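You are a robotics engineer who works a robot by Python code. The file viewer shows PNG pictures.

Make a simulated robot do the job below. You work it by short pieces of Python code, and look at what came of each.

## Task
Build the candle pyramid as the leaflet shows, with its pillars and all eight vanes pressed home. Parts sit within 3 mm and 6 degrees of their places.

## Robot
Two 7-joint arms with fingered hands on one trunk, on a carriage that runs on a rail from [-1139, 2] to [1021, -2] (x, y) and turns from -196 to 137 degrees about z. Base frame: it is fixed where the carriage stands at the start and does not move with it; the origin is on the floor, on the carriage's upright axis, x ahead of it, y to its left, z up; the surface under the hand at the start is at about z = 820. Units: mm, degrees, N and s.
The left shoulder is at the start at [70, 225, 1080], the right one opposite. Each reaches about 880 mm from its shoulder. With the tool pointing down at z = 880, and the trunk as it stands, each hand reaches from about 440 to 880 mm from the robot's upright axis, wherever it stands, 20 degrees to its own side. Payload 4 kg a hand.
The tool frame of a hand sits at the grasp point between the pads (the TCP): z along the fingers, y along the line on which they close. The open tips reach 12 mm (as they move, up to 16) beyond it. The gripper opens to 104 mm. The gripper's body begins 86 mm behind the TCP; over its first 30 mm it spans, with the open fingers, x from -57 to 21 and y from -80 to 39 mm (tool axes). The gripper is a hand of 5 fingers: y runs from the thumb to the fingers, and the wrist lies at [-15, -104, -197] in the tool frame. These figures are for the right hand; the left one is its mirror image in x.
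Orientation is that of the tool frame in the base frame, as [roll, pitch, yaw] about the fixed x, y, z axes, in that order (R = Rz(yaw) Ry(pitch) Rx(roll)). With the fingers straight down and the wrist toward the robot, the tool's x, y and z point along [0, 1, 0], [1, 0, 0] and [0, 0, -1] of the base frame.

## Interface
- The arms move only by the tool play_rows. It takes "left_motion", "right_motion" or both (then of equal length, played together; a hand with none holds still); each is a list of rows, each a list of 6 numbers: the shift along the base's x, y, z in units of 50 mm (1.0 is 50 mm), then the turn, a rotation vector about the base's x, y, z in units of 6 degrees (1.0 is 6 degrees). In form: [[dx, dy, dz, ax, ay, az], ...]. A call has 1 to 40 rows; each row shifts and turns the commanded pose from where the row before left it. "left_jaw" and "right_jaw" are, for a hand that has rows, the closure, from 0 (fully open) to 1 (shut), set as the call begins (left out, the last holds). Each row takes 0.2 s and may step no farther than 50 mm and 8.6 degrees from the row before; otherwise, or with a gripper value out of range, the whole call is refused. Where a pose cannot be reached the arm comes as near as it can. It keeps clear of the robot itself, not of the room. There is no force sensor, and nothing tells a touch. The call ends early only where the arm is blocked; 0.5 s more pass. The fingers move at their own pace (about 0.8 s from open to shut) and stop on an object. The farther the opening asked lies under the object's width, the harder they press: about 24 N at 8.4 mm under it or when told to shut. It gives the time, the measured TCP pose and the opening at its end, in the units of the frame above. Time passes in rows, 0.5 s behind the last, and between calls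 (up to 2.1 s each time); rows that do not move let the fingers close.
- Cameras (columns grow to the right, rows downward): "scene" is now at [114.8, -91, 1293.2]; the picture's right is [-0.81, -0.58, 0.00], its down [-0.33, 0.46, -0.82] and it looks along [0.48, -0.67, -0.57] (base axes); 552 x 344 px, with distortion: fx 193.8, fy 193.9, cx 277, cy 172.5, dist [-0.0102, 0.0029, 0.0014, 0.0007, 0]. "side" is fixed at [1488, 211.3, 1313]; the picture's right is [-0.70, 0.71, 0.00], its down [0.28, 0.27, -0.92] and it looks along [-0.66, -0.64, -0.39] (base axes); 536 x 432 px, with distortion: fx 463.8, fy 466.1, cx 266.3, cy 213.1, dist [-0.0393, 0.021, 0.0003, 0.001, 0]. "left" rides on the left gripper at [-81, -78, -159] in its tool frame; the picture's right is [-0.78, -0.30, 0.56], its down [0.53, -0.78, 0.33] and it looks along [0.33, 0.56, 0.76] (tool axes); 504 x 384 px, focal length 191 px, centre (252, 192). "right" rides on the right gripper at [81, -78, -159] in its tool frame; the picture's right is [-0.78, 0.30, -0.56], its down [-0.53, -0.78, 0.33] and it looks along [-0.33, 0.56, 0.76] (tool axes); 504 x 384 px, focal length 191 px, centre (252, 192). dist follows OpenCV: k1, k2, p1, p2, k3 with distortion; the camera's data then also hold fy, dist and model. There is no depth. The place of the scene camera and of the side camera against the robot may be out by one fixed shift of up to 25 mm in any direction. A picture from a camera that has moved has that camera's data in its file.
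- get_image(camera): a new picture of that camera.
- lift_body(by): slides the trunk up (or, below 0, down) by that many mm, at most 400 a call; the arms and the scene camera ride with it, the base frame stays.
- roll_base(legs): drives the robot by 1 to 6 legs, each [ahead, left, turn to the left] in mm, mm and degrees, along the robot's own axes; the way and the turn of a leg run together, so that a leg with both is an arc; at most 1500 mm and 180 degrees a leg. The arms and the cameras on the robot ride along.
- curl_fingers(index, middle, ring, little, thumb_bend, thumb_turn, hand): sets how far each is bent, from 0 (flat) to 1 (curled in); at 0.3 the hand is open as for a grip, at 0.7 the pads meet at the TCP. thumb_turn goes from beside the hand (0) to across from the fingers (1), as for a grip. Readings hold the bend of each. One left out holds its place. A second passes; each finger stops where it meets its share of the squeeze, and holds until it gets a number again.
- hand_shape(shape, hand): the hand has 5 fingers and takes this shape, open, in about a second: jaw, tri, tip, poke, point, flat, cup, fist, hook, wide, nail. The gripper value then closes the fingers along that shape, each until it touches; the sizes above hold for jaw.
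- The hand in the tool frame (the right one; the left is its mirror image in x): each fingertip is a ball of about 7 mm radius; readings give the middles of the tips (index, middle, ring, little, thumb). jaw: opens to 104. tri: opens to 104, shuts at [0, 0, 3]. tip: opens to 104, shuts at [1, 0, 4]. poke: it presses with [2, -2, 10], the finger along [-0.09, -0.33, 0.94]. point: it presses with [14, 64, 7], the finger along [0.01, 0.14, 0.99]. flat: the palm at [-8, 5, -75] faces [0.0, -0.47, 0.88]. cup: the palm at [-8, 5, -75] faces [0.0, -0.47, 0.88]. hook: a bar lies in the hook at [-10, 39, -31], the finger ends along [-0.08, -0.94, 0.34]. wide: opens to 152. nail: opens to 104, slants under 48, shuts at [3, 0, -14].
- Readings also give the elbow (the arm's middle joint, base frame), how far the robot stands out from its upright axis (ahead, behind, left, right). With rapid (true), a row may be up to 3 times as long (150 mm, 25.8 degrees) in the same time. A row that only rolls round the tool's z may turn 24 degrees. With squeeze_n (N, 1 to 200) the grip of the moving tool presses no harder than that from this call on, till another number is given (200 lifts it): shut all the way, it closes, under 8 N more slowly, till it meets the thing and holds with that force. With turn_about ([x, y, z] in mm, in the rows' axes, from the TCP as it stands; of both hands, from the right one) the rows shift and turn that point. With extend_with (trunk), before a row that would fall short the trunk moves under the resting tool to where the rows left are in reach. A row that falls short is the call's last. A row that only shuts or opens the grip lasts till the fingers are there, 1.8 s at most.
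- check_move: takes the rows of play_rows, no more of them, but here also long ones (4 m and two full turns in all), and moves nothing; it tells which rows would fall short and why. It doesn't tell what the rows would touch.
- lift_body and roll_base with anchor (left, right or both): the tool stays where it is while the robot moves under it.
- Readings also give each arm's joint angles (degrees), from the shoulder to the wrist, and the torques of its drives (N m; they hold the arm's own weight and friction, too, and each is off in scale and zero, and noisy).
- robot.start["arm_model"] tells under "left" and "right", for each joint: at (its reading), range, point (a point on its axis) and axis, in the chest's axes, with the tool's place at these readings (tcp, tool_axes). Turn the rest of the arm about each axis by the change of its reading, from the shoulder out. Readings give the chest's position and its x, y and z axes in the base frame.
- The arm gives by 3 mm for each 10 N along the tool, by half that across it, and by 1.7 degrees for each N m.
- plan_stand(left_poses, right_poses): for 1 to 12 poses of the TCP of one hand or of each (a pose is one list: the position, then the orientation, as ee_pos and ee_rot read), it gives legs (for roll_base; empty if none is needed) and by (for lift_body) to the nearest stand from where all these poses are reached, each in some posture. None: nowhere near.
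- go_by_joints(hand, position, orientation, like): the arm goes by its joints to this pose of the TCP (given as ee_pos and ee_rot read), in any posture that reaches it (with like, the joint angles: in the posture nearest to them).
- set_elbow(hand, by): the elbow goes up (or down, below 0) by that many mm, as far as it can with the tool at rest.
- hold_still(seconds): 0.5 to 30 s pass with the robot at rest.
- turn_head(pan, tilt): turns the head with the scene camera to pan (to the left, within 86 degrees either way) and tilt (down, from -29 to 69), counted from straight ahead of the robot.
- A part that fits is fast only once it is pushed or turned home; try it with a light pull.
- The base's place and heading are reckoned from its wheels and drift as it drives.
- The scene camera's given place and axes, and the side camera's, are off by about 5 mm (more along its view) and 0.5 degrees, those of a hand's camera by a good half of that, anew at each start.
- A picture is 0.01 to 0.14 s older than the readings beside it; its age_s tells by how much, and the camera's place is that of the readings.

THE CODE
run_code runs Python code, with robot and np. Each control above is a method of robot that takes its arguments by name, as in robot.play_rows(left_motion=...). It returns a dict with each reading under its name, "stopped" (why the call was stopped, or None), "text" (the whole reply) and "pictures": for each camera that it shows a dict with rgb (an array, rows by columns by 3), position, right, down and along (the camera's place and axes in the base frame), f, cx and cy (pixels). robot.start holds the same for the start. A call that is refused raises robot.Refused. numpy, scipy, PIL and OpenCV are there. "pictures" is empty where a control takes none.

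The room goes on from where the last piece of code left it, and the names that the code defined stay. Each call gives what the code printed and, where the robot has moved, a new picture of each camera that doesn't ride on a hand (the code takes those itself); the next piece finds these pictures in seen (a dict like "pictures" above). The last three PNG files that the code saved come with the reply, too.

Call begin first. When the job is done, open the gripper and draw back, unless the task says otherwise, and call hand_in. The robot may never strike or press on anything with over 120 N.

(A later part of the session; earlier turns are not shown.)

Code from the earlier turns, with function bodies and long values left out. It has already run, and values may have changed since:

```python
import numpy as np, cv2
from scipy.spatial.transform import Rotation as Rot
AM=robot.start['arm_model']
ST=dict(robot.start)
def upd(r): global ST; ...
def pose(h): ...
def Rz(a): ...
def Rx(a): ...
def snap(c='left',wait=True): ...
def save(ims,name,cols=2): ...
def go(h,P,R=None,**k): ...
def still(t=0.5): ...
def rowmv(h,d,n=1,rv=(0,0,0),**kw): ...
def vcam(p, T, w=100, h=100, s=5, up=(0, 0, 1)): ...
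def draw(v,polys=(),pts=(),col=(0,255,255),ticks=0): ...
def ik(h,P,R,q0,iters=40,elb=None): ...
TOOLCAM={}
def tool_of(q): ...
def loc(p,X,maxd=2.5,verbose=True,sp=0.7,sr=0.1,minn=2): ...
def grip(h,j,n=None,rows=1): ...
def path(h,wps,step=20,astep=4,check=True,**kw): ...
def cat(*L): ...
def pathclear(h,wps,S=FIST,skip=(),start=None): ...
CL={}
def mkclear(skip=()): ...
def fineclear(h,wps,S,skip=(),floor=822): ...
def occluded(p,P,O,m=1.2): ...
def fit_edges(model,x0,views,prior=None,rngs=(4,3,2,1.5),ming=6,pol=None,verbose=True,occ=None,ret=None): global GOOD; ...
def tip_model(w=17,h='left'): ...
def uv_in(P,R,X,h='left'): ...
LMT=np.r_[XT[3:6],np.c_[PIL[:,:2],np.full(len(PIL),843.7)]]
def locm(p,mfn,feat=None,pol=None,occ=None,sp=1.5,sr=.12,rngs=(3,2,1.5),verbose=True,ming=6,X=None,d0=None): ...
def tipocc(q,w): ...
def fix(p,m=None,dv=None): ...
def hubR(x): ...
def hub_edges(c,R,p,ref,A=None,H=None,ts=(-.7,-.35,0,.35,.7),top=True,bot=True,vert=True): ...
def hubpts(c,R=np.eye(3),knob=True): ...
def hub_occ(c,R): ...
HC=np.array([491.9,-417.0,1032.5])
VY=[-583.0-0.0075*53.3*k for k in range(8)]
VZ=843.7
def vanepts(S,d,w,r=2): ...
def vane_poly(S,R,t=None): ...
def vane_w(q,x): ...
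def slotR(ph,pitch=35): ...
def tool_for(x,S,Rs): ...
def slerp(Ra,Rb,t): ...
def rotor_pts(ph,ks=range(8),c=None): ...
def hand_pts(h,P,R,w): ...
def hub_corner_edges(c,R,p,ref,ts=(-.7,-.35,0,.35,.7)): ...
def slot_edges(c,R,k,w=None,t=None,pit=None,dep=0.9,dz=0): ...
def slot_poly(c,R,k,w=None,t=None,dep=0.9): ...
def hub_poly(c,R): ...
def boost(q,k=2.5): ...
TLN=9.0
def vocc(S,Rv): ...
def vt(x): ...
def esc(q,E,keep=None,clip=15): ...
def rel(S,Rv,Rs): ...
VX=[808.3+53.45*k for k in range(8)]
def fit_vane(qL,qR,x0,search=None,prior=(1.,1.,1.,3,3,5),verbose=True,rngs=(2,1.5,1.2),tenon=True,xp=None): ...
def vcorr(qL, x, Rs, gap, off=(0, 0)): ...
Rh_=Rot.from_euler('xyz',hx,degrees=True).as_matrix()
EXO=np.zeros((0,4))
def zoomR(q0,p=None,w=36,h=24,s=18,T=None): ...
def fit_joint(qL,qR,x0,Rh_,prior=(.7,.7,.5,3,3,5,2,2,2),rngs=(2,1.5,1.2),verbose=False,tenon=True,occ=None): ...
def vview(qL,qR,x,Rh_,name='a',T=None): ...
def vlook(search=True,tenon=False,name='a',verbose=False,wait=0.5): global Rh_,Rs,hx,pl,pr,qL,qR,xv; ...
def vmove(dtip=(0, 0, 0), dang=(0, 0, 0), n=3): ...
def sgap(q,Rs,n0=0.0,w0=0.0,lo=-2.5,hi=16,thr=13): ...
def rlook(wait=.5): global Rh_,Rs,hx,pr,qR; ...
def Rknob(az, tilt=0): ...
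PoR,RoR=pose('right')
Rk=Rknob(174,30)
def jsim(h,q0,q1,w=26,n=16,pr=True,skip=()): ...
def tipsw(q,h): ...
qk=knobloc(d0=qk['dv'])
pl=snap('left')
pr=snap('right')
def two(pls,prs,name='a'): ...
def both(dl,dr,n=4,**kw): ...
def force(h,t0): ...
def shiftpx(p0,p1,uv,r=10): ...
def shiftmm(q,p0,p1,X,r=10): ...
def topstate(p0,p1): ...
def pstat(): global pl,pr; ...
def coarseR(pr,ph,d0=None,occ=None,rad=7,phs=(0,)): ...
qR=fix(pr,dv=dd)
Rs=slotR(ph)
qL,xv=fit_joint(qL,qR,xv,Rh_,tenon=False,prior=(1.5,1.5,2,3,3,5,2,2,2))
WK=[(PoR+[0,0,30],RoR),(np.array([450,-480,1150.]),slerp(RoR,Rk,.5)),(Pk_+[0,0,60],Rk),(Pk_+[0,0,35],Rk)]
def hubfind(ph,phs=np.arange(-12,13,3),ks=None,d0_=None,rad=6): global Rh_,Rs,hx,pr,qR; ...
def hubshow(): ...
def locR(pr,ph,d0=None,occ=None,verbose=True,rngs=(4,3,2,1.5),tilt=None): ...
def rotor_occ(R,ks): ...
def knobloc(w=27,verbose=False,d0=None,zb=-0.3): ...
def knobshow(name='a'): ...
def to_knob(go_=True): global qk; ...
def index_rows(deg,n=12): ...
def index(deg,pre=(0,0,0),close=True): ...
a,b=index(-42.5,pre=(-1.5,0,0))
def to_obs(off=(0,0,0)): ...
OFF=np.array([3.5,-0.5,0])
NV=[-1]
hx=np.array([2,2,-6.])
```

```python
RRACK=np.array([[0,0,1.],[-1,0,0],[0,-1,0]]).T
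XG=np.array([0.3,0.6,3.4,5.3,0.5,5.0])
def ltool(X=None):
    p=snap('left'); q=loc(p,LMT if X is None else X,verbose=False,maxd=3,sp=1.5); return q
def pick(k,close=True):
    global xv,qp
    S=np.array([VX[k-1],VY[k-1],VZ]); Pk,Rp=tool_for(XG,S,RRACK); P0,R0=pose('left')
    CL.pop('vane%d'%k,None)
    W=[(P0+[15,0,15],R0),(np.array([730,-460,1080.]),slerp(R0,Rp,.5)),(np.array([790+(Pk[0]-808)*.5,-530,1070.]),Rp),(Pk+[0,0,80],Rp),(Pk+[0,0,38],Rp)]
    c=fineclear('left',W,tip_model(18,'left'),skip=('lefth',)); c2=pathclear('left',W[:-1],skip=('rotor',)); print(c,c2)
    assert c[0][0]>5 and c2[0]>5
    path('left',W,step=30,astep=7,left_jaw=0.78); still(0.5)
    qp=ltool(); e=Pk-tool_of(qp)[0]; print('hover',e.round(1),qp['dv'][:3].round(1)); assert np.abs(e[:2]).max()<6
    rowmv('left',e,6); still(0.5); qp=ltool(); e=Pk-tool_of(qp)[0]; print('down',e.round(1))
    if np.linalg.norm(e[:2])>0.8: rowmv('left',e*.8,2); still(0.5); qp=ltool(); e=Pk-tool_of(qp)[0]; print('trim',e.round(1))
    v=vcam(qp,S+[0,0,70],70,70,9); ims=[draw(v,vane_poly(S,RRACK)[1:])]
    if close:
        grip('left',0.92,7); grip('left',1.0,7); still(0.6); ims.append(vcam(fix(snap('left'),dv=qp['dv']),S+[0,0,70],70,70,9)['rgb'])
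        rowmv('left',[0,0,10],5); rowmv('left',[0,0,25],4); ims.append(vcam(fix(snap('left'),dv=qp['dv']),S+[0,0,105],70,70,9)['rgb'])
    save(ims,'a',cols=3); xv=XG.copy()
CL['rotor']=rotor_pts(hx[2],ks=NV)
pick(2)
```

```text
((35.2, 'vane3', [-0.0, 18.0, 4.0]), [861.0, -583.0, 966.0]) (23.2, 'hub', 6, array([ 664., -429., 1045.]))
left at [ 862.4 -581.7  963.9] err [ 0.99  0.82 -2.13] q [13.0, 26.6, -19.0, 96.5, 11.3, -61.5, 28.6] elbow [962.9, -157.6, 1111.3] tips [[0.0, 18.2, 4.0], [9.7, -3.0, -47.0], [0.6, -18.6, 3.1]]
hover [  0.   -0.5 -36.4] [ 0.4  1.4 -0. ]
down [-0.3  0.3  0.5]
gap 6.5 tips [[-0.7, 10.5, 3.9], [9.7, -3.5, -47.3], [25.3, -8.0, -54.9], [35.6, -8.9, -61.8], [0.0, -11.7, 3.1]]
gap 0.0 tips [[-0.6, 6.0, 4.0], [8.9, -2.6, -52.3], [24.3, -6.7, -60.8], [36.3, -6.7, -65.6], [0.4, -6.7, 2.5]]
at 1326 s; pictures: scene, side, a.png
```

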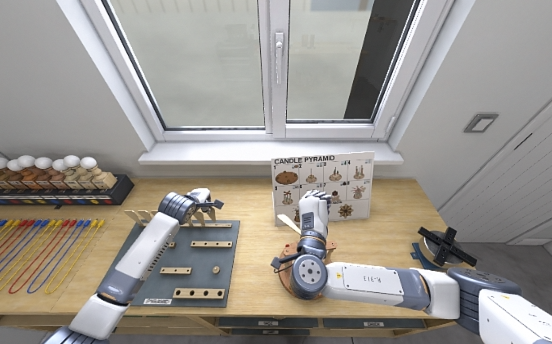

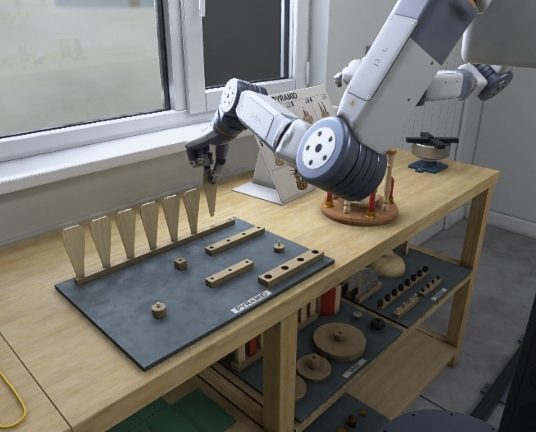

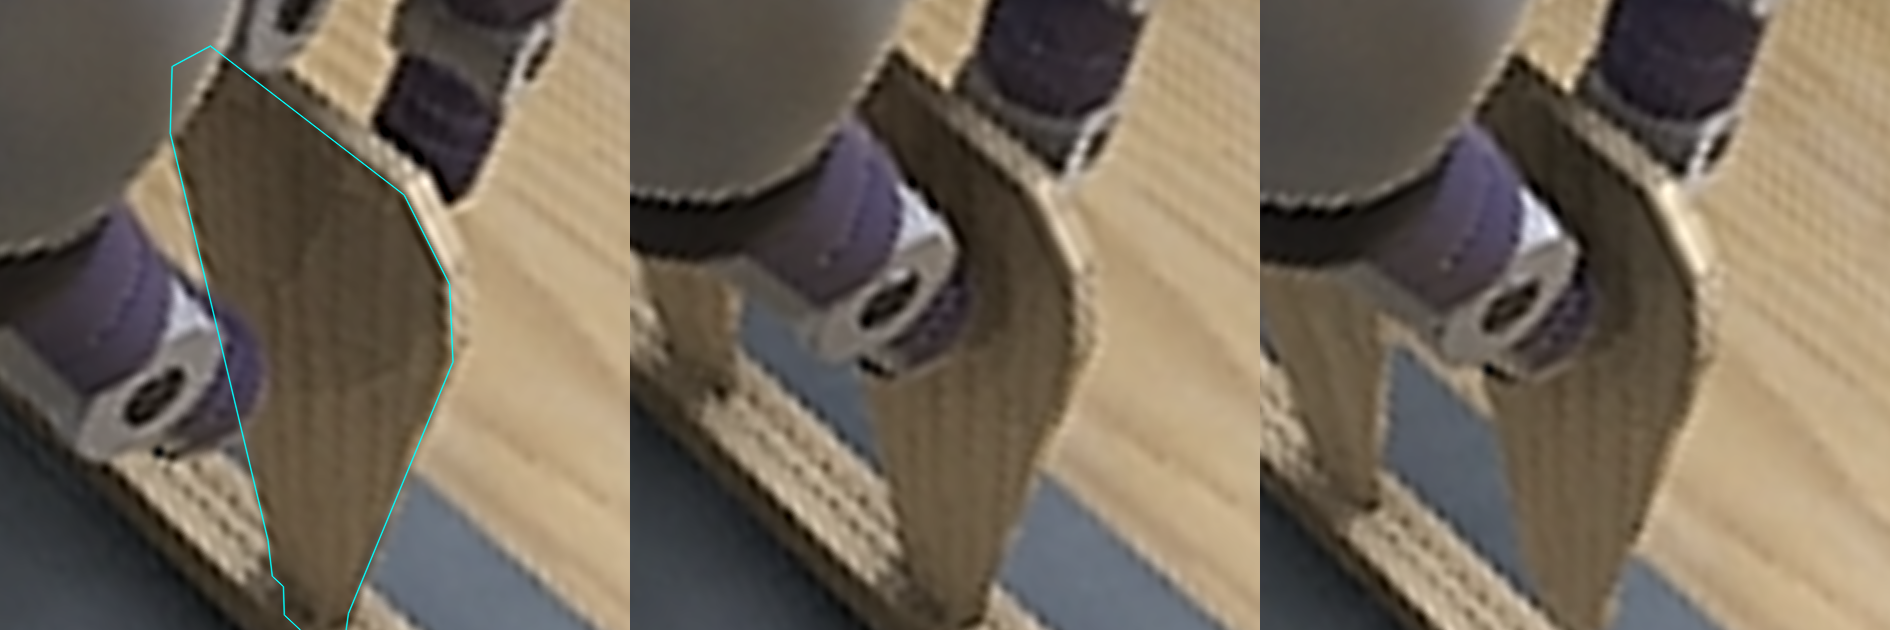

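```python
DVL=np.array([-4,3,-1.])
def carry(gap=17):
    Pw,Rw=tool_for(xv,HC-DVL+Rs[:,0]*(30+TLN+gap),Rs); P0,R0=pose('left')
    W=[(np.array([P0[0],P0[1]+10,1062.]),R0),(np.array([790+(P0[0]-808)*.3,-525,1078.]),R0),(np.array([735,-460,1080.]),slerp(R0,Rw,.5)),(Pw+Rs[:,0]*30+[0,0,10],Rw),(Pw,Rw)]
    S=np.r_[tip_model(7,'left'),np.array(vanepts(vt(xv)[0],vt(xv)[1][:,0],vt(xv)[1][:,1],2))[::5],[np.r_[vt(xv)[0]-vt(xv)[1][:,0]*6,5]]]
    CL['righth']=hand_pts('right',*pose('right'),27)
    c=fineclear('left',W,S,skip=('lefth','vrack')); c2=pathclear('left',W,skip=('rotor','vanes')); print(c,c2); CL.pop('righth')
    assert c[0][0]>4 and c2[0]>5
    path('left',W,step=25,astep=6); still(0.6)
def leftfind(d0):
    global pl,qL
    pl=snap('left'); q=fix(pl,dv=np.r_[d0,0,0,0]); href=(HC,Rh_); O=np.r_[vocc(*vane_w(q,xv))+[0,0,0,3],hub_occ(HC,Rh_),tipocc(q,7.5),EXO]
    E=cat(hub_edges(HC,Rh_,q,href),*([slot_edges(HC,Rh_,1,dep=.2)] if 1 not in [k%8 for k in NV] else [])); k=~occluded(q,E[0],O)
    a=HC-q['position']; a/=np.linalg.norm(a); u=np.cross(a,[0,0,1]); u/=np.linalg.norm(u); v=np.cross(a,u)
    b=max((esc(q,(E[0]+u*i+v*j,E[1]+u*i+v*j,E[2]+u*i+v*j),k,clip=20),i,j) for i in np.arange(-7,7.1,.7) for j in np.arange(-7,7.1,.7))
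    qL=fix(pl,dv=np.r_[d0-u*b[1]-v*b[2],0,0,0]); print('left dv',qL['dv'][:3].round(1))
def vlook(search=1,tenon=False,name='a',verbose=False,wait=0.5,dprior=2):
    global pl,pr,qR,qL,hx,Rh_,Rs,xv,EXO
    if wait: still(wait)
    EXO=rotor_occ(Rh_,NV)
    pl=snap('left'); pr=snap('right'); dL=np.r_[qL['dv'][:3],0,0,0]; vo=np.r_[vocc(*vane_w(fix(pl,dv=dL),xv)),EXO]
    qR,hx=locR(pr,hx[2],d0=qR['dv'],occ=vo,verbose=verbose); Rh_=Rot.from_euler('xyz',hx,degrees=True).as_matrix(); Rs=Rh_@Rx(35)
    href=(HC,Rh_)
    q=locm(pl,lambda q: cat(hub_edges(HC,Rh_,q,href),slot_edges(HC,Rh_,1,dep=.2)),None,None,np.r_[vo,hub_occ(HC,Rh_),tipocc(fix(pl,dv=dL),7.5)],sp=50,sr=.001,d0=dL,verbose=False,rngs=(2.5,1.5))
    a=HC-q['position']; a/=np.linalg.norm(a); e=q['dv'][:3]-dL[:3]; e-=a*(e@a); q=fix(pl,dv=np.r_[dL[:3]+e,0,0,0])
    xg=xv.copy(); xg[:3]=XG[:3]
    G={0:None,1:(np.arange(-1.6,1.7,.4),[-1,0,1],[-3,0,3]),2:(np.arange(-4,4.1,.4),[-3,-1.5,0,1.5,3],[-6,-3,0,3,6])}[search]
    xg=fit_vane(q,qR,xg,search=G,tenon=False,verbose=verbose,prior=(.7,.7,.5,3,3,5))
    qL,xv=fit_joint(q,qR,xg,Rh_,verbose=verbose,tenon=tenon,prior=(.7,.7,.5,3,3,5,dprior,dprior,dprior))
    r=rel(*vane_w(qL,xv),Rs); print('tip',r[0],'ang',r[1],'hub',hx.round(1),'dvR',qR['dv'][:3].round(1),'dvL',qL['dv'][:3].round(1),'xv',xv.round(1))
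    if name: vview(qL,qR,xv,Rh_,name)
    return r
def vview(qL,qR,x,Rh_,name='a',T=None):
    S,Rv=vane_w(qL,x); S0=HC+Rh_[:,0]*30; g=max(0,(S-S0)@Rh_[:,0]-TLN)
    v1=vcam(qL,S0+Rh_[:,0]*(25+g),90,50,11); w=33+g*1.2; v2=vcam(qR,S0+Rh_[:,0]*(7+g/2),w,w*.555,990/w)
    pol_=hub_poly(HC,Rh_)[:2]+[slot_poly(HC,Rh_,k,dep=0) for k in(0,1)]+vane_poly(S,Rv)
    save([v1['rgb'],v2['rgb'],draw(v1,pol_),draw(v2,pol_)],name)
carry(); EXO=rotor_occ(Rh_,NV); leftfind(DVL); r=vlook(2,wait=0,verbose=True)
```

```text
((14.2, 'vane3', [16.0, 0.0, 24.0]), [862.0, -583.0, 969.0]) (14.2, 'hub', 6, array([ 636., -427., 1030.]))
left at [ 635.9 -425.4 1028.2] err [-0.12  1.51 -1.76] q [-1.8, 6.4, -9.5, 69.1, 140.4, -74.4, -75.9] elbow [854.3, -77.4, 1070.6] tips [[-0.6, 6.0, 4.0], [9.7, -2.2, -57.3], [-1.2, -7.3, 3.5]]
left dv [-4.7  5.  -1.7]
fit [ 491.99 -417.06 1032.53    4.29    1.26   -3.09] sd [0.12 0.16 0.1  0.1  0.09 0.16] ['41/75 med 0.15']
[[497.8, -1.2, 3.0, -3.0], [493.1, -0.8, 3.0, -6.0], [484.8, -1.2, 1.5, 0.0]]
fit [0.96 0.68 3.54 4.25 1.6  2.38] sd [0.21 0.22 0.44 0.17 0.24 0.67] ['27/42 med 0.12', '7/28 med 0.19']
fit [ 0.82  0.6   3.51  4.59  1.47  3.03 -1.83 -0.77  0.11] sd [0.22 0.22 0.43 0.2  0.24 0.72 0.95 0.29 0.09] ['103/118 med 0.22', '8/28 med 0.20']
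tip [13.76 -0.53 -0.54] ang [1.8 0.8 1. ] hub [ 4.3  1.3 -3.1] dvR [-8.6  5.2  0.2] dvL [-6.6  4.2 -1.7] xv [0.8 0.6 3.5 4.6 1.5 3. ]
at 1332 s; pictures: scene, side, a.png
```

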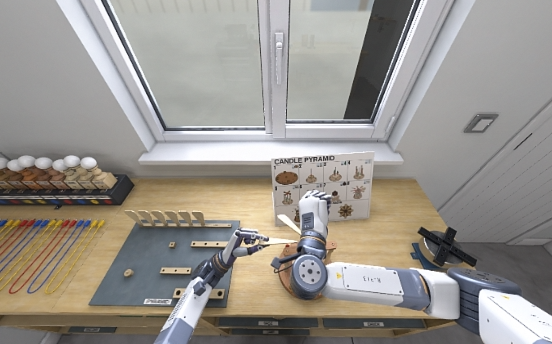

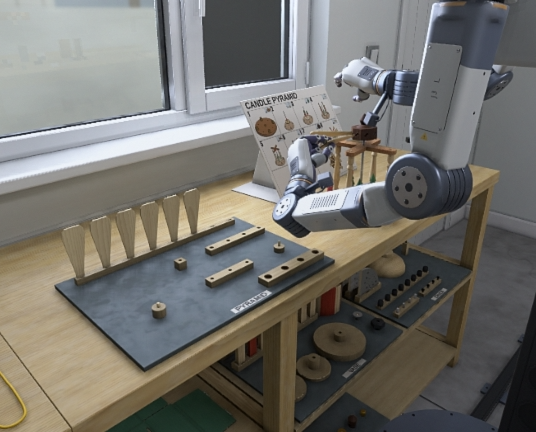

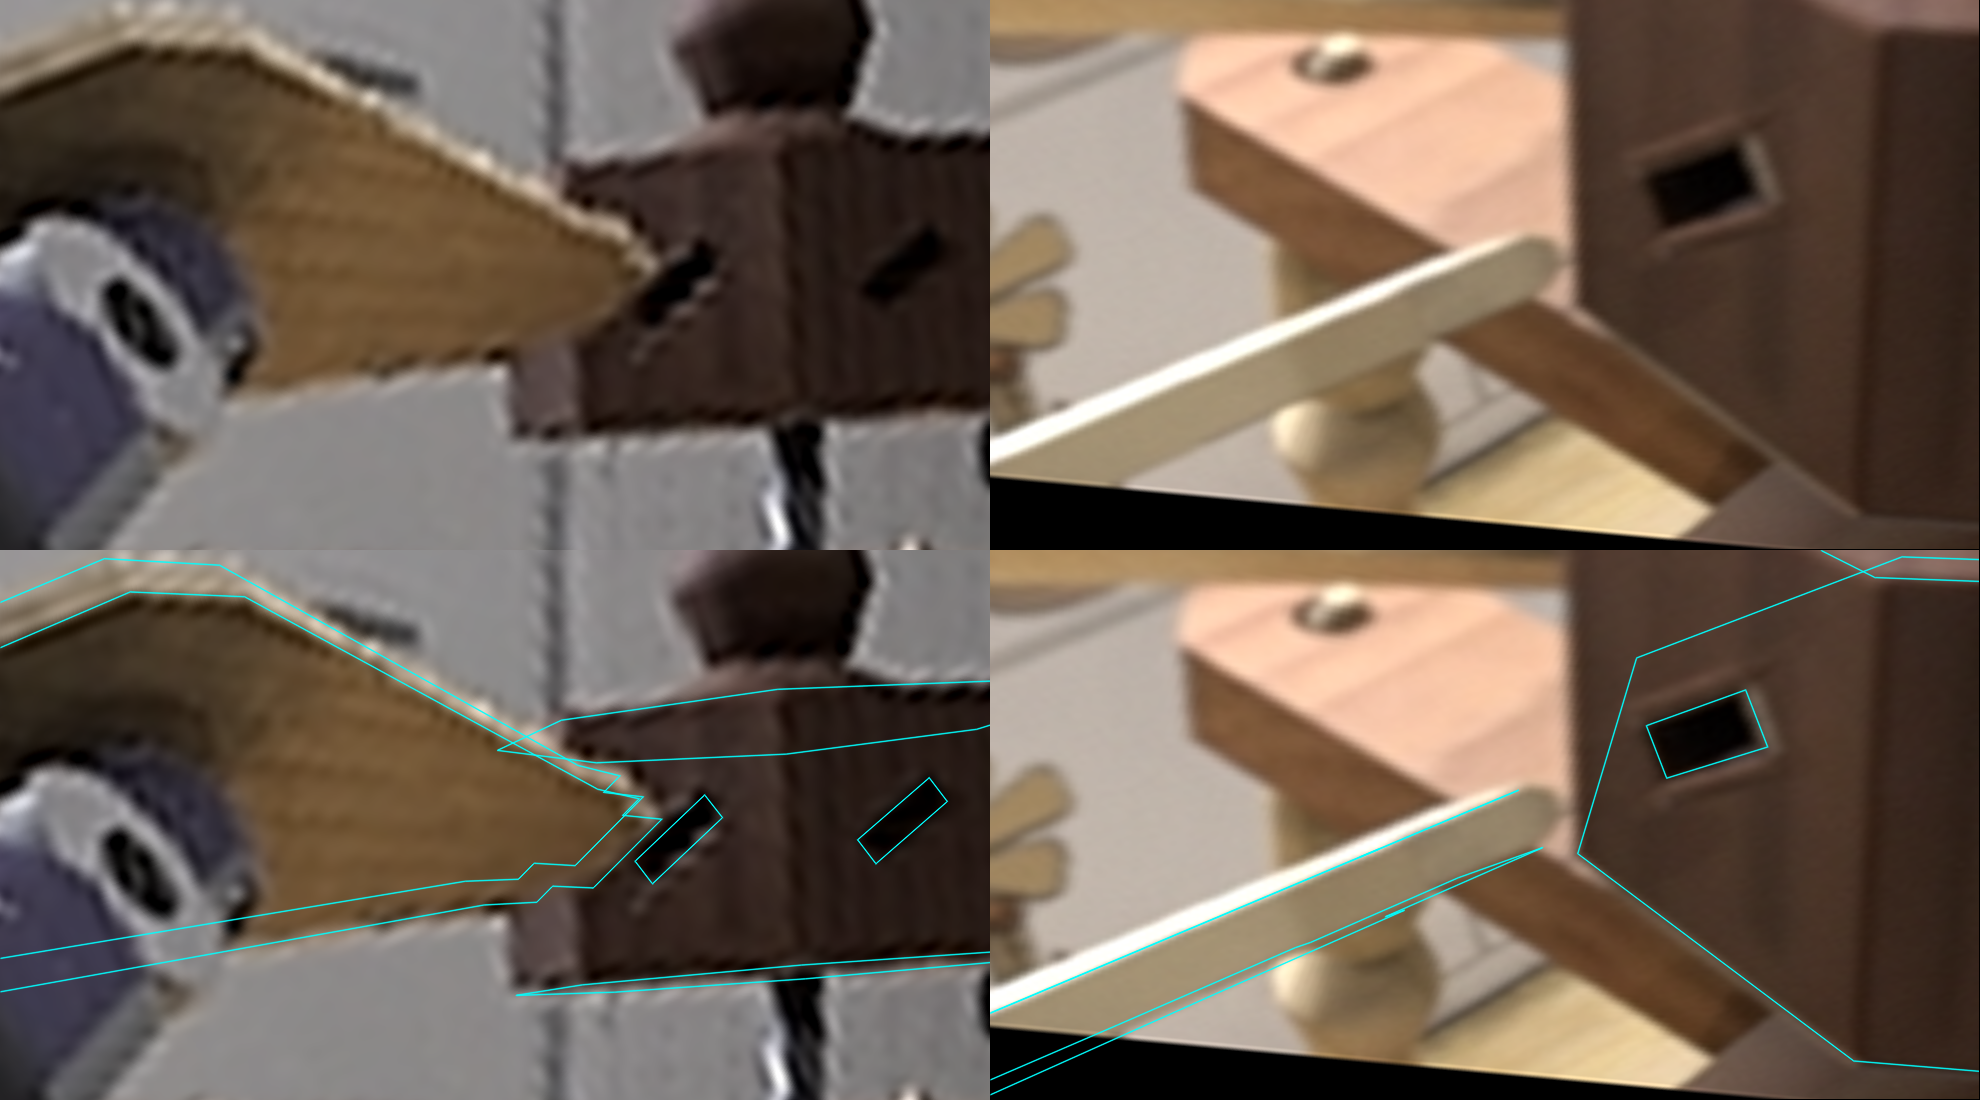

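```python
def camtrim(tn=19,td=66):
    c=(qR['position']-HC-Rs[:,0]*30)@Rs; print('cam in slot frame',c.round(1)); mvv=Rs@[td-c[0],0,tn-c[2]]
    if np.linalg.norm(mvv)>3: rowmv('right',mvv,3)
camtrim(19,71); vmove([-6,0.5,0.5],[0,-.8,-1.0],4); still(0.5)
hubfind(hx[2],phs=[0],d0_=qR['dv'],rad=3)
r=vlook(1,tenon=True,wait=0,verbose=True)
```

```text
cam in slot frame [60.2 95.8  3.3]
fit [ 491.8  -417.11 1032.4     4.27    1.55   -2.25] sd [0.38 0.43 0.41 0.35 0.23 0.29] ['23/75 med 0.13']
hub [ 4.3  1.5 -2.3] dv [-5.8  5.8  0.6]
fit [ 491.83 -416.98 1032.45    4.33    1.6    -2.37] sd [0.43 0.47 0.44 0.37 0.23 0.29] ['22/75 med 0.13']
[[436.3, -0.0, 1.0, 0.0], [430.2, -1.6, 0.0, -3.0], [427.7, -1.6, 1.0, -3.0]]
fit [0.95 0.55 3.49 4.79 1.15 2.35] sd [0.23 0.23 0.47 0.18 0.27 0.68] ['28/42 med 0.13', '2/40 med 0.12']
fit [ 0.61  0.55  3.33  4.83  1.47  3.71 -1.05 -0.4   0.06] sd [0.22 0.22 0.42 0.14 0.23 0.62 0.43 0.18 0.06] ['103/117 med 0.23', '12/49 med 0.10']
tip [ 6.49 -0.33  0.6 ] ang [ 1.1 -0.9 -0.2] hub [ 4.3  1.6 -2.4] dvR [-5.7  5.8  0.6] dvL [-8.1  5.2 -0.9] xv [0.6 0.5 3.3 4.8 1.5 3.7]
at 1335 s; pictures: scene, side, a.png
```

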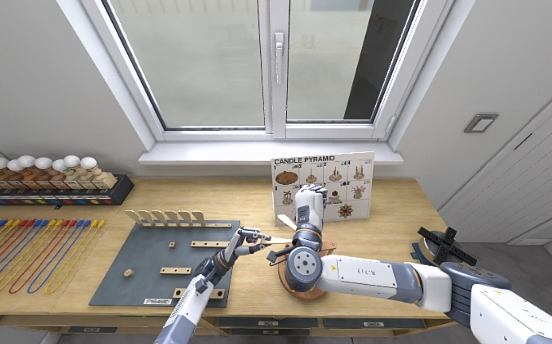

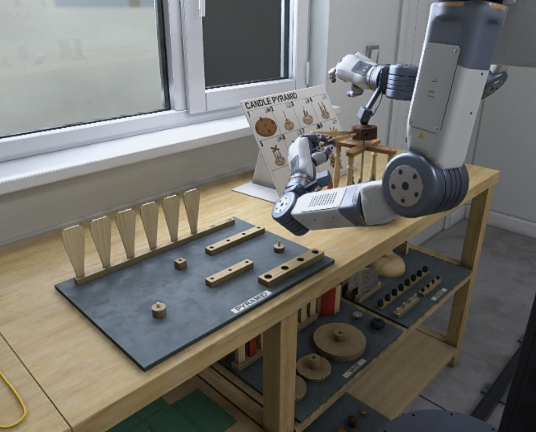

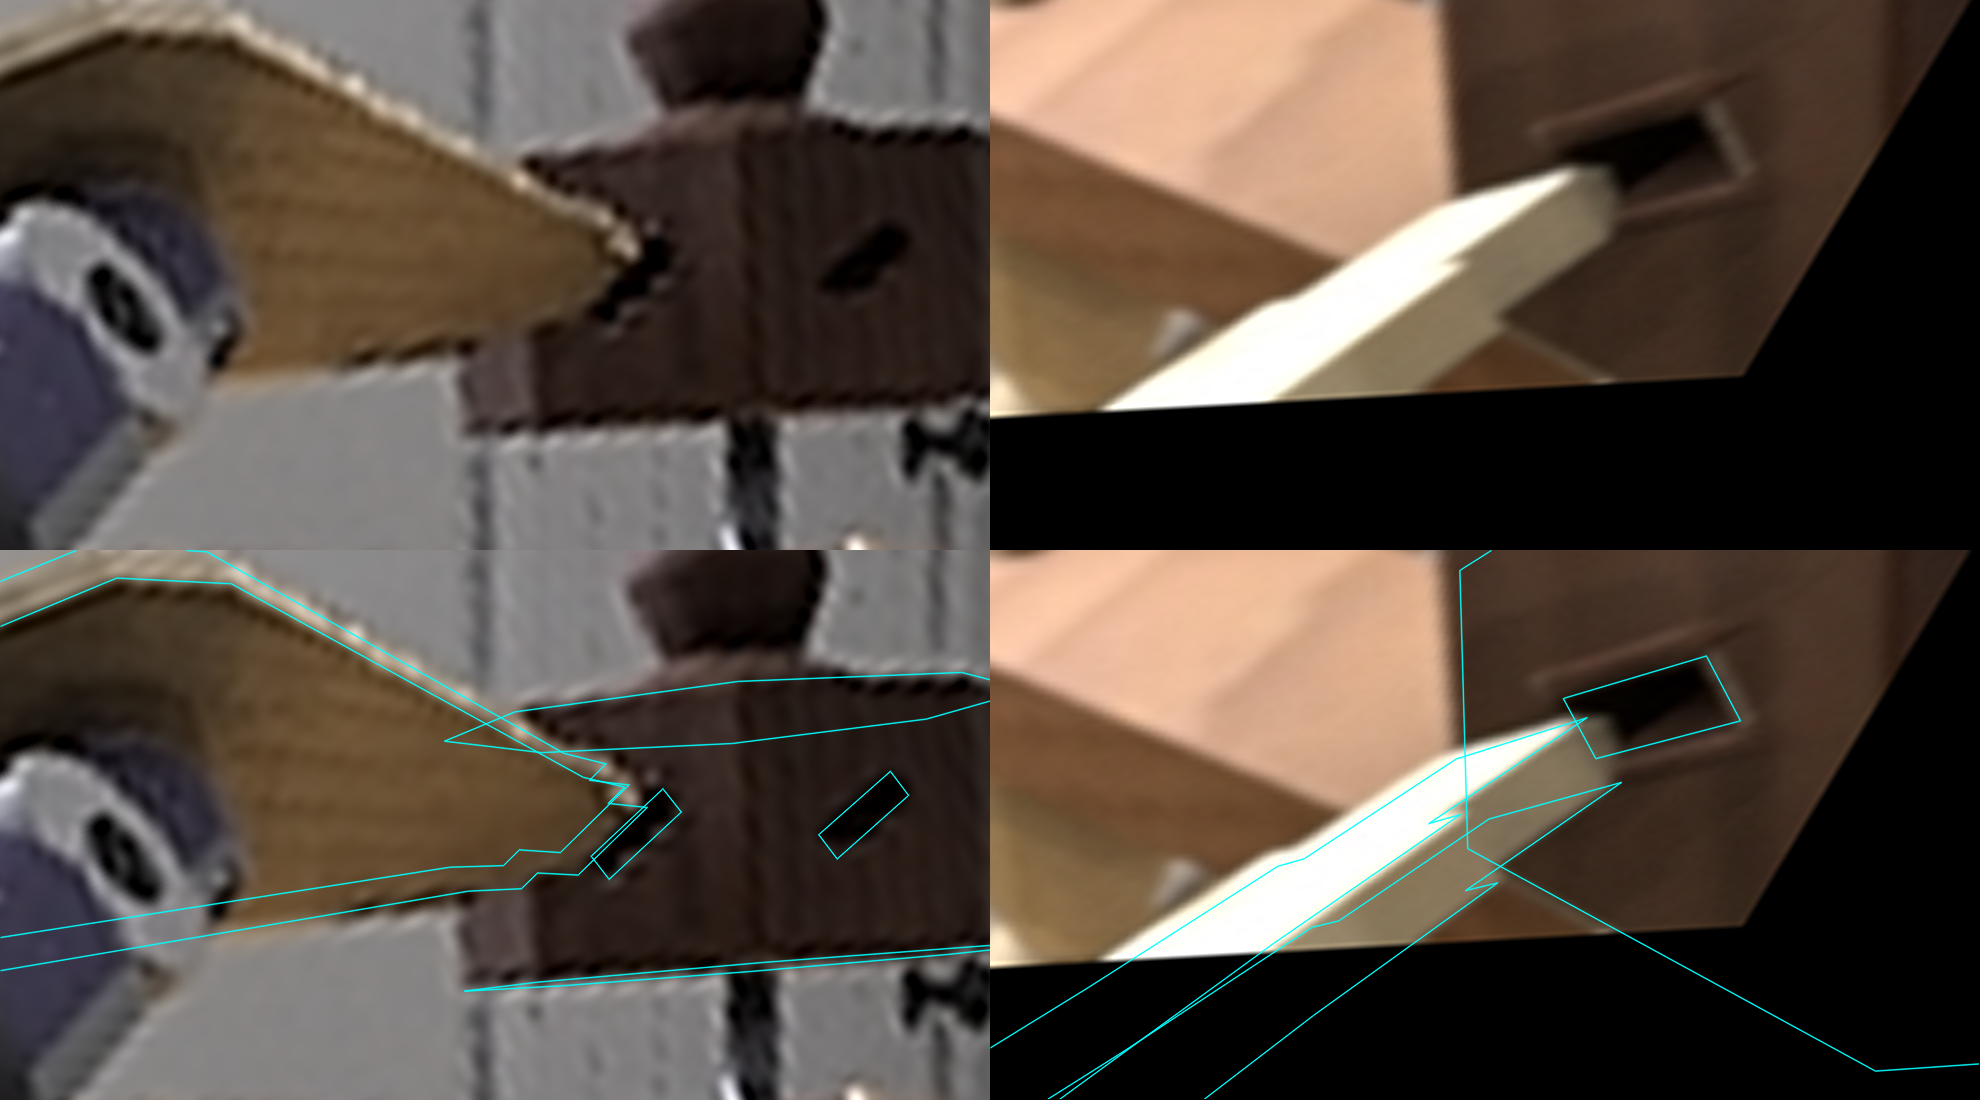

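```python
def obs_opt(cpos=(66,92,15),n=500,seed=0,minc=10):
    CL['rotor']=rotor_pts(hx[2]); CL['hub']=hubpts(HC,Rh_); f=mkclear(('lefth',)); SR=tip_model(14,'right'); tC,RC=TOOLCAM['right']
    qc=np.array(ST['right_joint angles']); rng=np.array(AM['right']['range']); rs=np.random.RandomState(seed); out=[]; R0=pose('right')[1]; S0=HC+Rs[:,0]*30
    for it in range(n):
        C=S0+Rs@(np.array(cpos)+rs.uniform(-1,1,3)*[5,5,1.5]); R=Rot.from_rotvec(np.radians(rs.uniform(-28,28,3))).as_matrix()@R0; P=C-R@tC
        uv=uv_in(P,R,[S0,S0+Rs[:,0]*50+Rs[:,1]*12,HC+Rh_@[12,30,14],HC+Rh_@[30,12,-14]],'right')
        m=min(uv[:,0].min(),384-uv[:,1].max(),uv[:,1].min())
        if m<12 or uv[0,0]>170: continue
        c=f(SR,P,R)
        if c[0]<minc: continue
        q,pts=ik('right',P,R,qc,25)
        if q is None: continue
        mg=np.minimum(q-rng[:,0],rng[:,1]-q).min()
        out.append((min(c[0],17)+min(mg,20)*.5+min(m,40)*.25,P,R,q,c,uv.round(),m,mg))
    out.sort(key=lambda o:-o[0]); print(len(out))
    for o in out[:6]: print('%.0f'%o[0],o[1].round(),o[3].round(),o[4],o[5].tolist(),'m %.0f mg %.0f'%o[6:])
    return out
out=obs_opt(n=2500)
```

```text
155
36 [ 424. -445. 1098.] [  4.   4. -44. 116. -67. -98.   2.] (32.1, 'hub', [6.0, -32.0, -63.0]) [[127.0, 167.0], [57.0, 63.0], [142.0, 239.0], [86.0, 182.0]] m 57 mg 17
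35 [ 414. -431. 1083.] [  1.   3. -41. 118. -66. -98.   8.] (29.2, 'rotor', [0.0, -15.0, 2.0]) [[135.0, 159.0], [45.0, 51.0], [158.0, 228.0], [98.0, 177.0]] m 45 mg 17
35 [ 423. -449. 1105.] [  5.   3. -44. 116. -68. -98.  -1.] (35.7, 'hub', [7.0, -32.0, -69.0]) [[115.0, 164.0], [38.0, 48.0], [128.0, 240.0], [69.0, 178.0]] m 38 mg 17
34 [ 468. -509. 1093.] [  38.   28.  -77.  118.  -29. -100.   29.] (34.2, 'hub', [6.0, -33.0, -57.0]) [[103.0, 248.0], [52.0, 143.0], [99.0, 345.0], [47.0, 268.0]] m 39 mg 15
34 [ 457. -499. 1079.] [  34.   29.  -76.  119.  -31. -100.   38.] (20.4, 'hub', [6.0, -32.0, -63.0]) [[127.0, 253.0], [56.0, 160.0], [142.0, 340.0], [80.0, 279.0]] m 44 mg 15
34 [ 429. -461. 1112.] [  9.   6. -47. 115. -64. -99.  -4.] (39.4, 'hub', [6.0, -32.0, -63.0]) [[105.0, 163.0], [38.0, 41.0], [110.0, 242.0], [55.0, 174.0]] m 38 mg 16
at 1335 s; pictures: none, as the robot has not moved
```

```python
_,Pn,Rn=out[3][:3]; Pn=Pn-qR['dv'][:3]; print(fineclear('right',[(Pn,Rn)],tip_model(14,'right'),skip=('lefth',)))
grip('right',0.85); go('right',Pn,Rn,step=10,astep=3); still(0.6)
OBSREL=((out[3][1]-HC)@Rz(hx[2]),Rz(-hx[2])@Rn,hx.copy())
hubfind(hx[2],phs=[0],d0_=qR['dv'],rad=5)
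r=vlook(1,tenon=True,wait=0,verbose=True); print(((qR['position']-HC-Rs[:,0]*30)@Rs).round(1))
```

```text
((38.0, 'hub', [6.0, -33.0, -57.0]), [474.0, -515.0, 1093.0])
gap 15.6 tips [[1.3, 13.4, 3.7], [-9.3, -4.4, -47.0], [-25.3, -7.1, -56.2], [-36.2, -8.2, -61.5], [0.9, -13.7, 3.0]]
right at [ 472.7 -511.8 1093. ] err [-1.05  2.81  0.49] ang 0.4 gap 15.8 q [38.3, 27.3, -77.7, 117.1, -28.7, -99.4, 29.1]
fit [ 491.9  -417.   1032.5     4.15    0.86   -1.25] sd [0.08 0.04 0.06 0.08 0.09 0.09] ['69/75 med 0.24']
hub [ 4.2  0.9 -1.3] dv [-8.1  6.  -0.1]
fit [ 491.88 -417.   1032.51    4.16    0.92   -1.34] sd [0.08 0.04 0.07 0.08 0.1  0.09] ['68/75 med 0.23']
[[896.5, -0.4, 1.0, 3.0], [882.8, -0.8, 1.0, 3.0], [862.1, -0.8, -1.0, 3.0]]
fit [0.53 1.22 4.17 4.98 1.42 6.2 ] sd [0.12 0.04 0.26 0.06 0.23 0.08] ['27/42 med 0.15', '40/40 med 0.16']
fit [ 0.48  1.08  4.11  5.    1.31  6.12 -0.77 -0.16  0.05] sd [0.16 0.13 0.34 0.05 0.22 0.07 0.37 0.17 0.07] ['102/117 med 0.24', '49/49 med 0.11']
tip [ 4.99 -0.97  1.18] ang [-1.1 -1.2 -1.5] hub [ 4.2  0.9 -1.3] dvR [-8.1  6.  -0.1] dvL [-8.8  4.9 -0.8] xv [0.5 1.1 4.1 5.  1.3 6.1]
[58.9 94.2 15.1]
at 1339 s; pictures: scene, side, a.png
```

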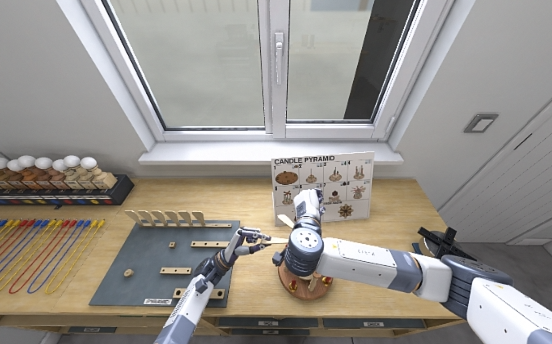

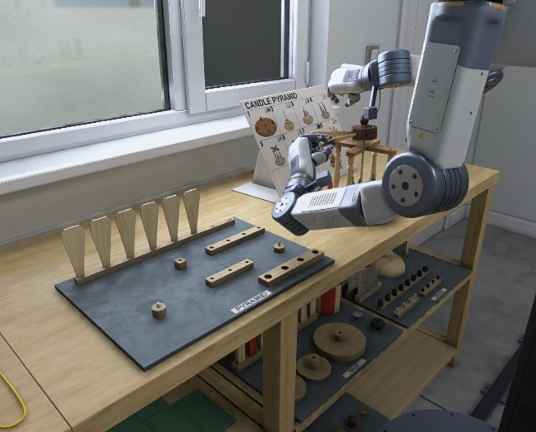

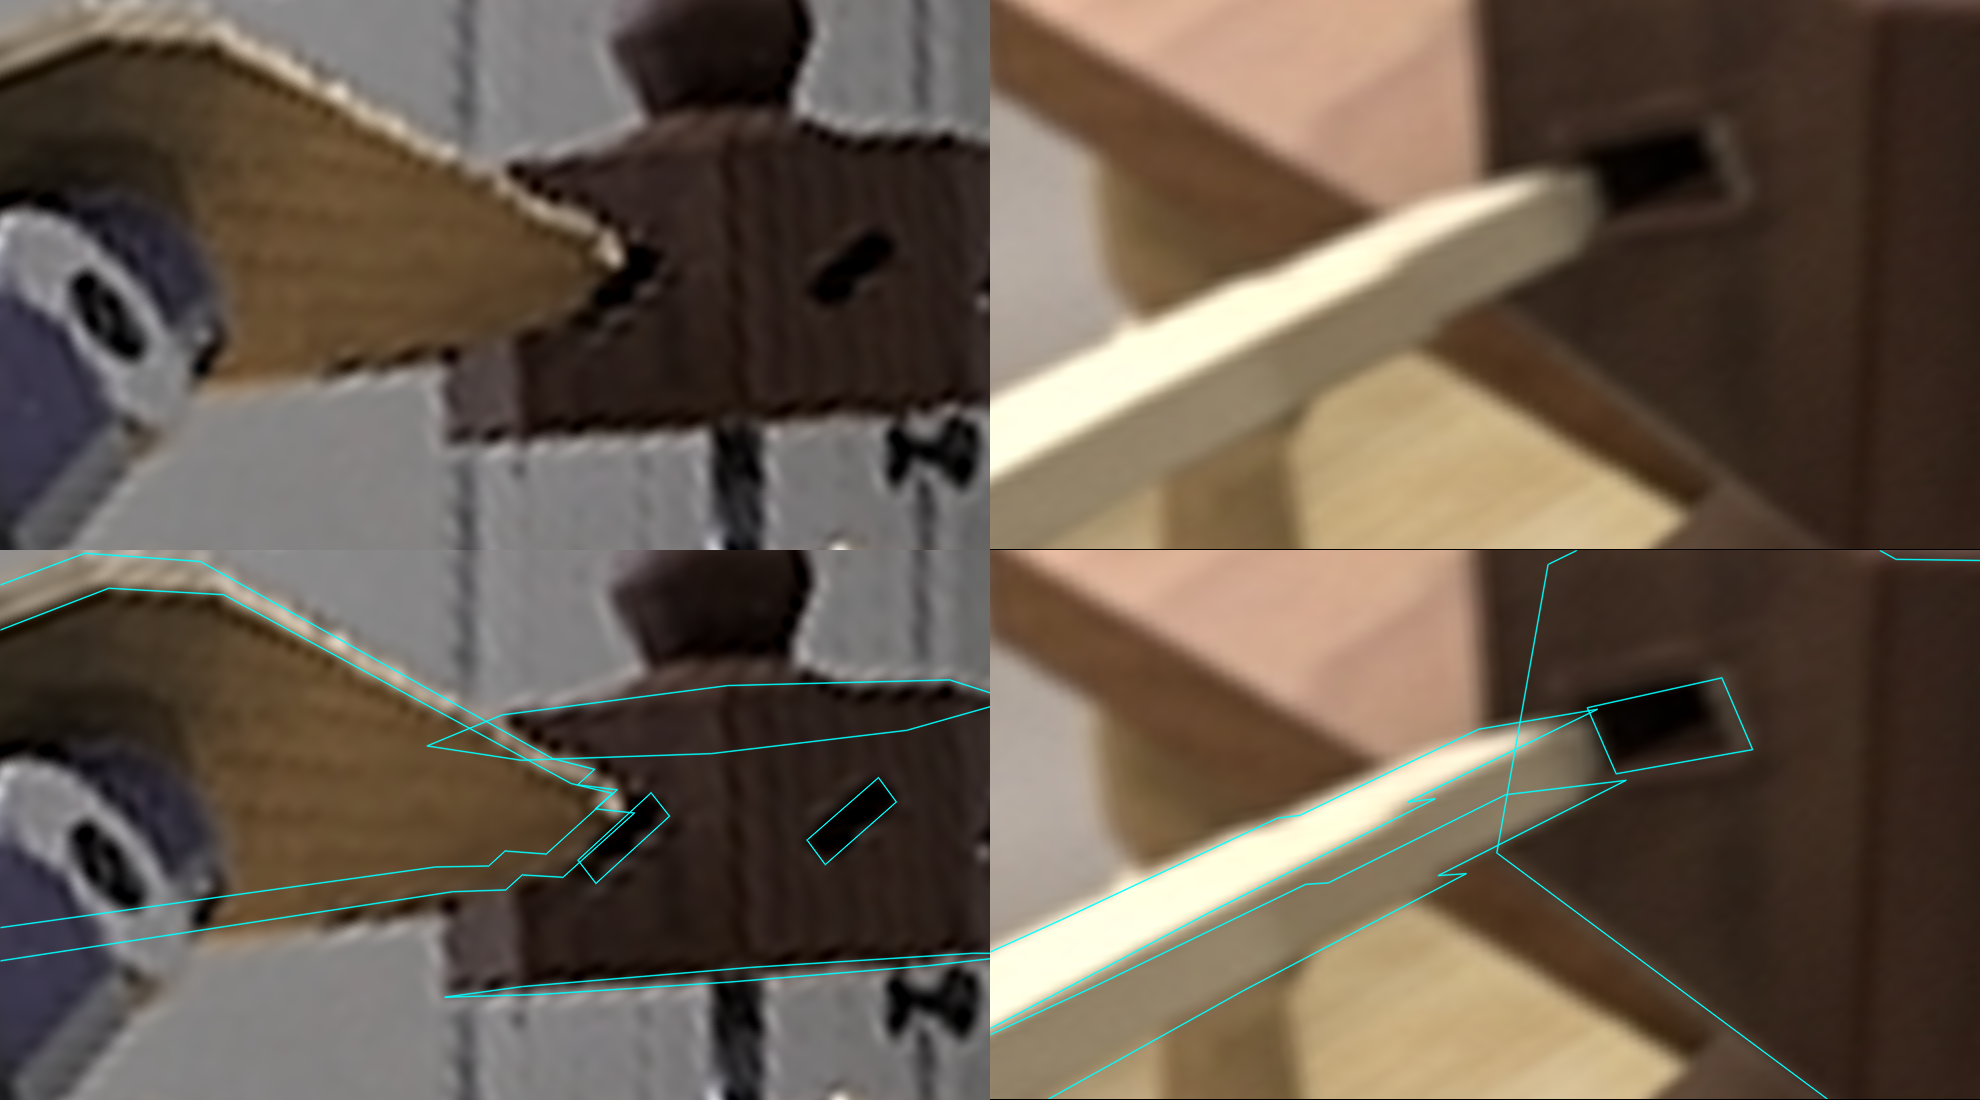

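```python
vmove([-2,0.5,-1.0],[0.3,1.2,1.0],4); r=vlook(1,tenon=True,name=None)
vmove([-(r[0][0]-1.6),-.6*r[0][1],-.8*(r[0][2]-.1)],[0,0,0],3); r=vlook(1,tenon=True); qR0=qR; d0=qR['dv'][:3].copy()
```

```text
tip [2.3  0.6  0.28] ang [-0.9 -0.  -0.5] hub [ 4.2  0.9 -1.5] dvR [-8.   6.1 -0. ] dvL [-9.6  4.2 -1. ] xv [0.5 1.1 4.  5.  1.6 6.1]
tip [2.33 0.66 0.37] ang [-0.8 -0.1 -0.6] hub [ 4.2  0.9 -1.4] dvR [-8.1  6.1 -0. ] dvL [-9.9  4.  -1. ] xv [0.4 1.  3.8 5.  1.6 6. ]
at 1342 s; pictures: scene, side, a.png
```

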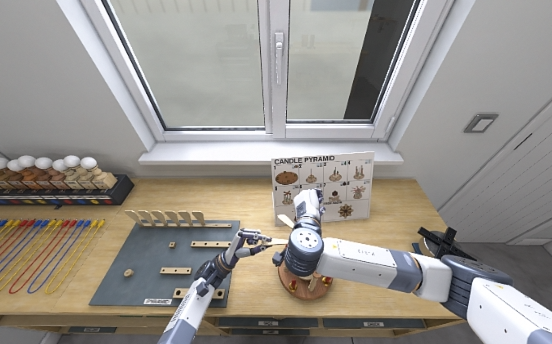

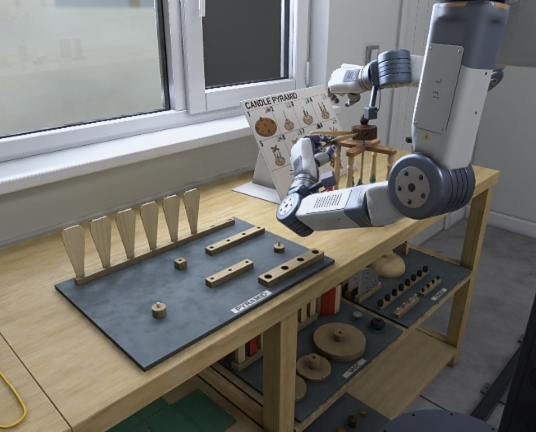

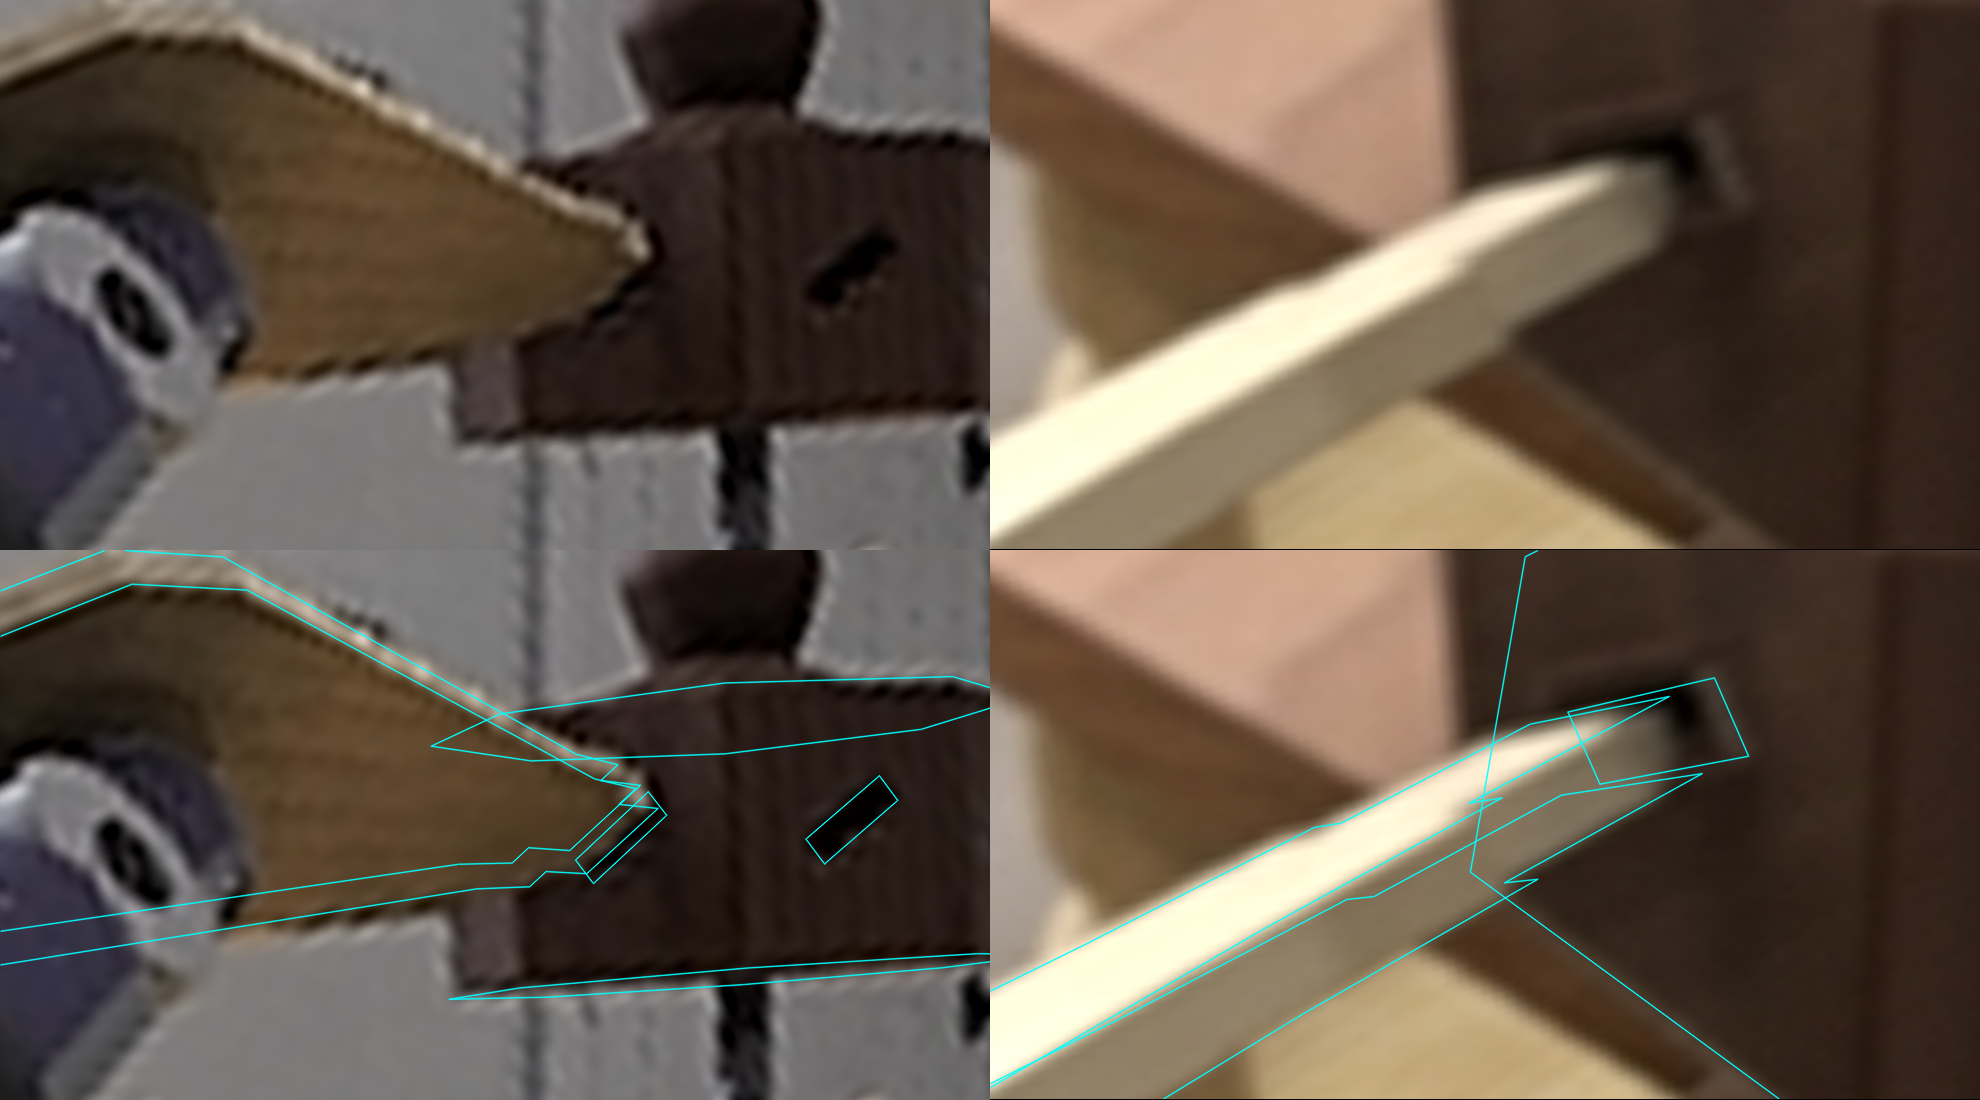

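```python
def enter(steps,lim=-2.8,name='a'):
    ims=[]
    for st in steps:
        rowmv('left',-Rs[:,0]*st,3); m=rlook(); ims.append(zoomR(qR0,pr,s=16.5,w=30,h=22))
        if m[0]<lim: break
    save(ims,name,cols=4); return m
EXO=rotor_occ(Rh_,NV); m=enter([2,2,2,2,2,1.5,1.0])
```

```text
hub moved [-0.04  0.02 -0.04] [ 4.2  0.9 -1.5] L [ 625.  -423.9 1027.7] gap [(1.2, 17), (3.1, 18)]
hub moved [-0.06  0.02  0.01] [ 4.2  0.8 -1.4] L [ 622.9 -424.7 1029.7] gap [(1.3, 18)]
hub moved [-0.06 -0.01 -0.07] [ 4.2  0.8 -1.4] L [ 620.4 -424.6 1028.1] gap [(1.3, 25), (5.9, 30)]
hub moved [ 0.02 -0.02  0.01] [ 4.2  0.9 -1.4] L [ 617.9 -424.8 1027.5] gap [(1.2, 19), (4.0, 46)]
hub moved [0.01 0.03 0.02] [ 4.1  0.9 -1.4] L [ 616.3 -423.8 1029.5] gap [(1.4, 39)]
hub moved [-0.89 -0.1   0.02] [ 4.2  0.7 -1.5] L [ 614.  -424.8 1028.5] gap [(0.5, 21)]
hub moved [-0.91 -0.13 -0.01] [ 4.2  0.6 -1.4] L [ 614.  -424.8 1028.6] gap [(0.5, 20)]
at 1351 s; pictures: scene, side, a.png
```

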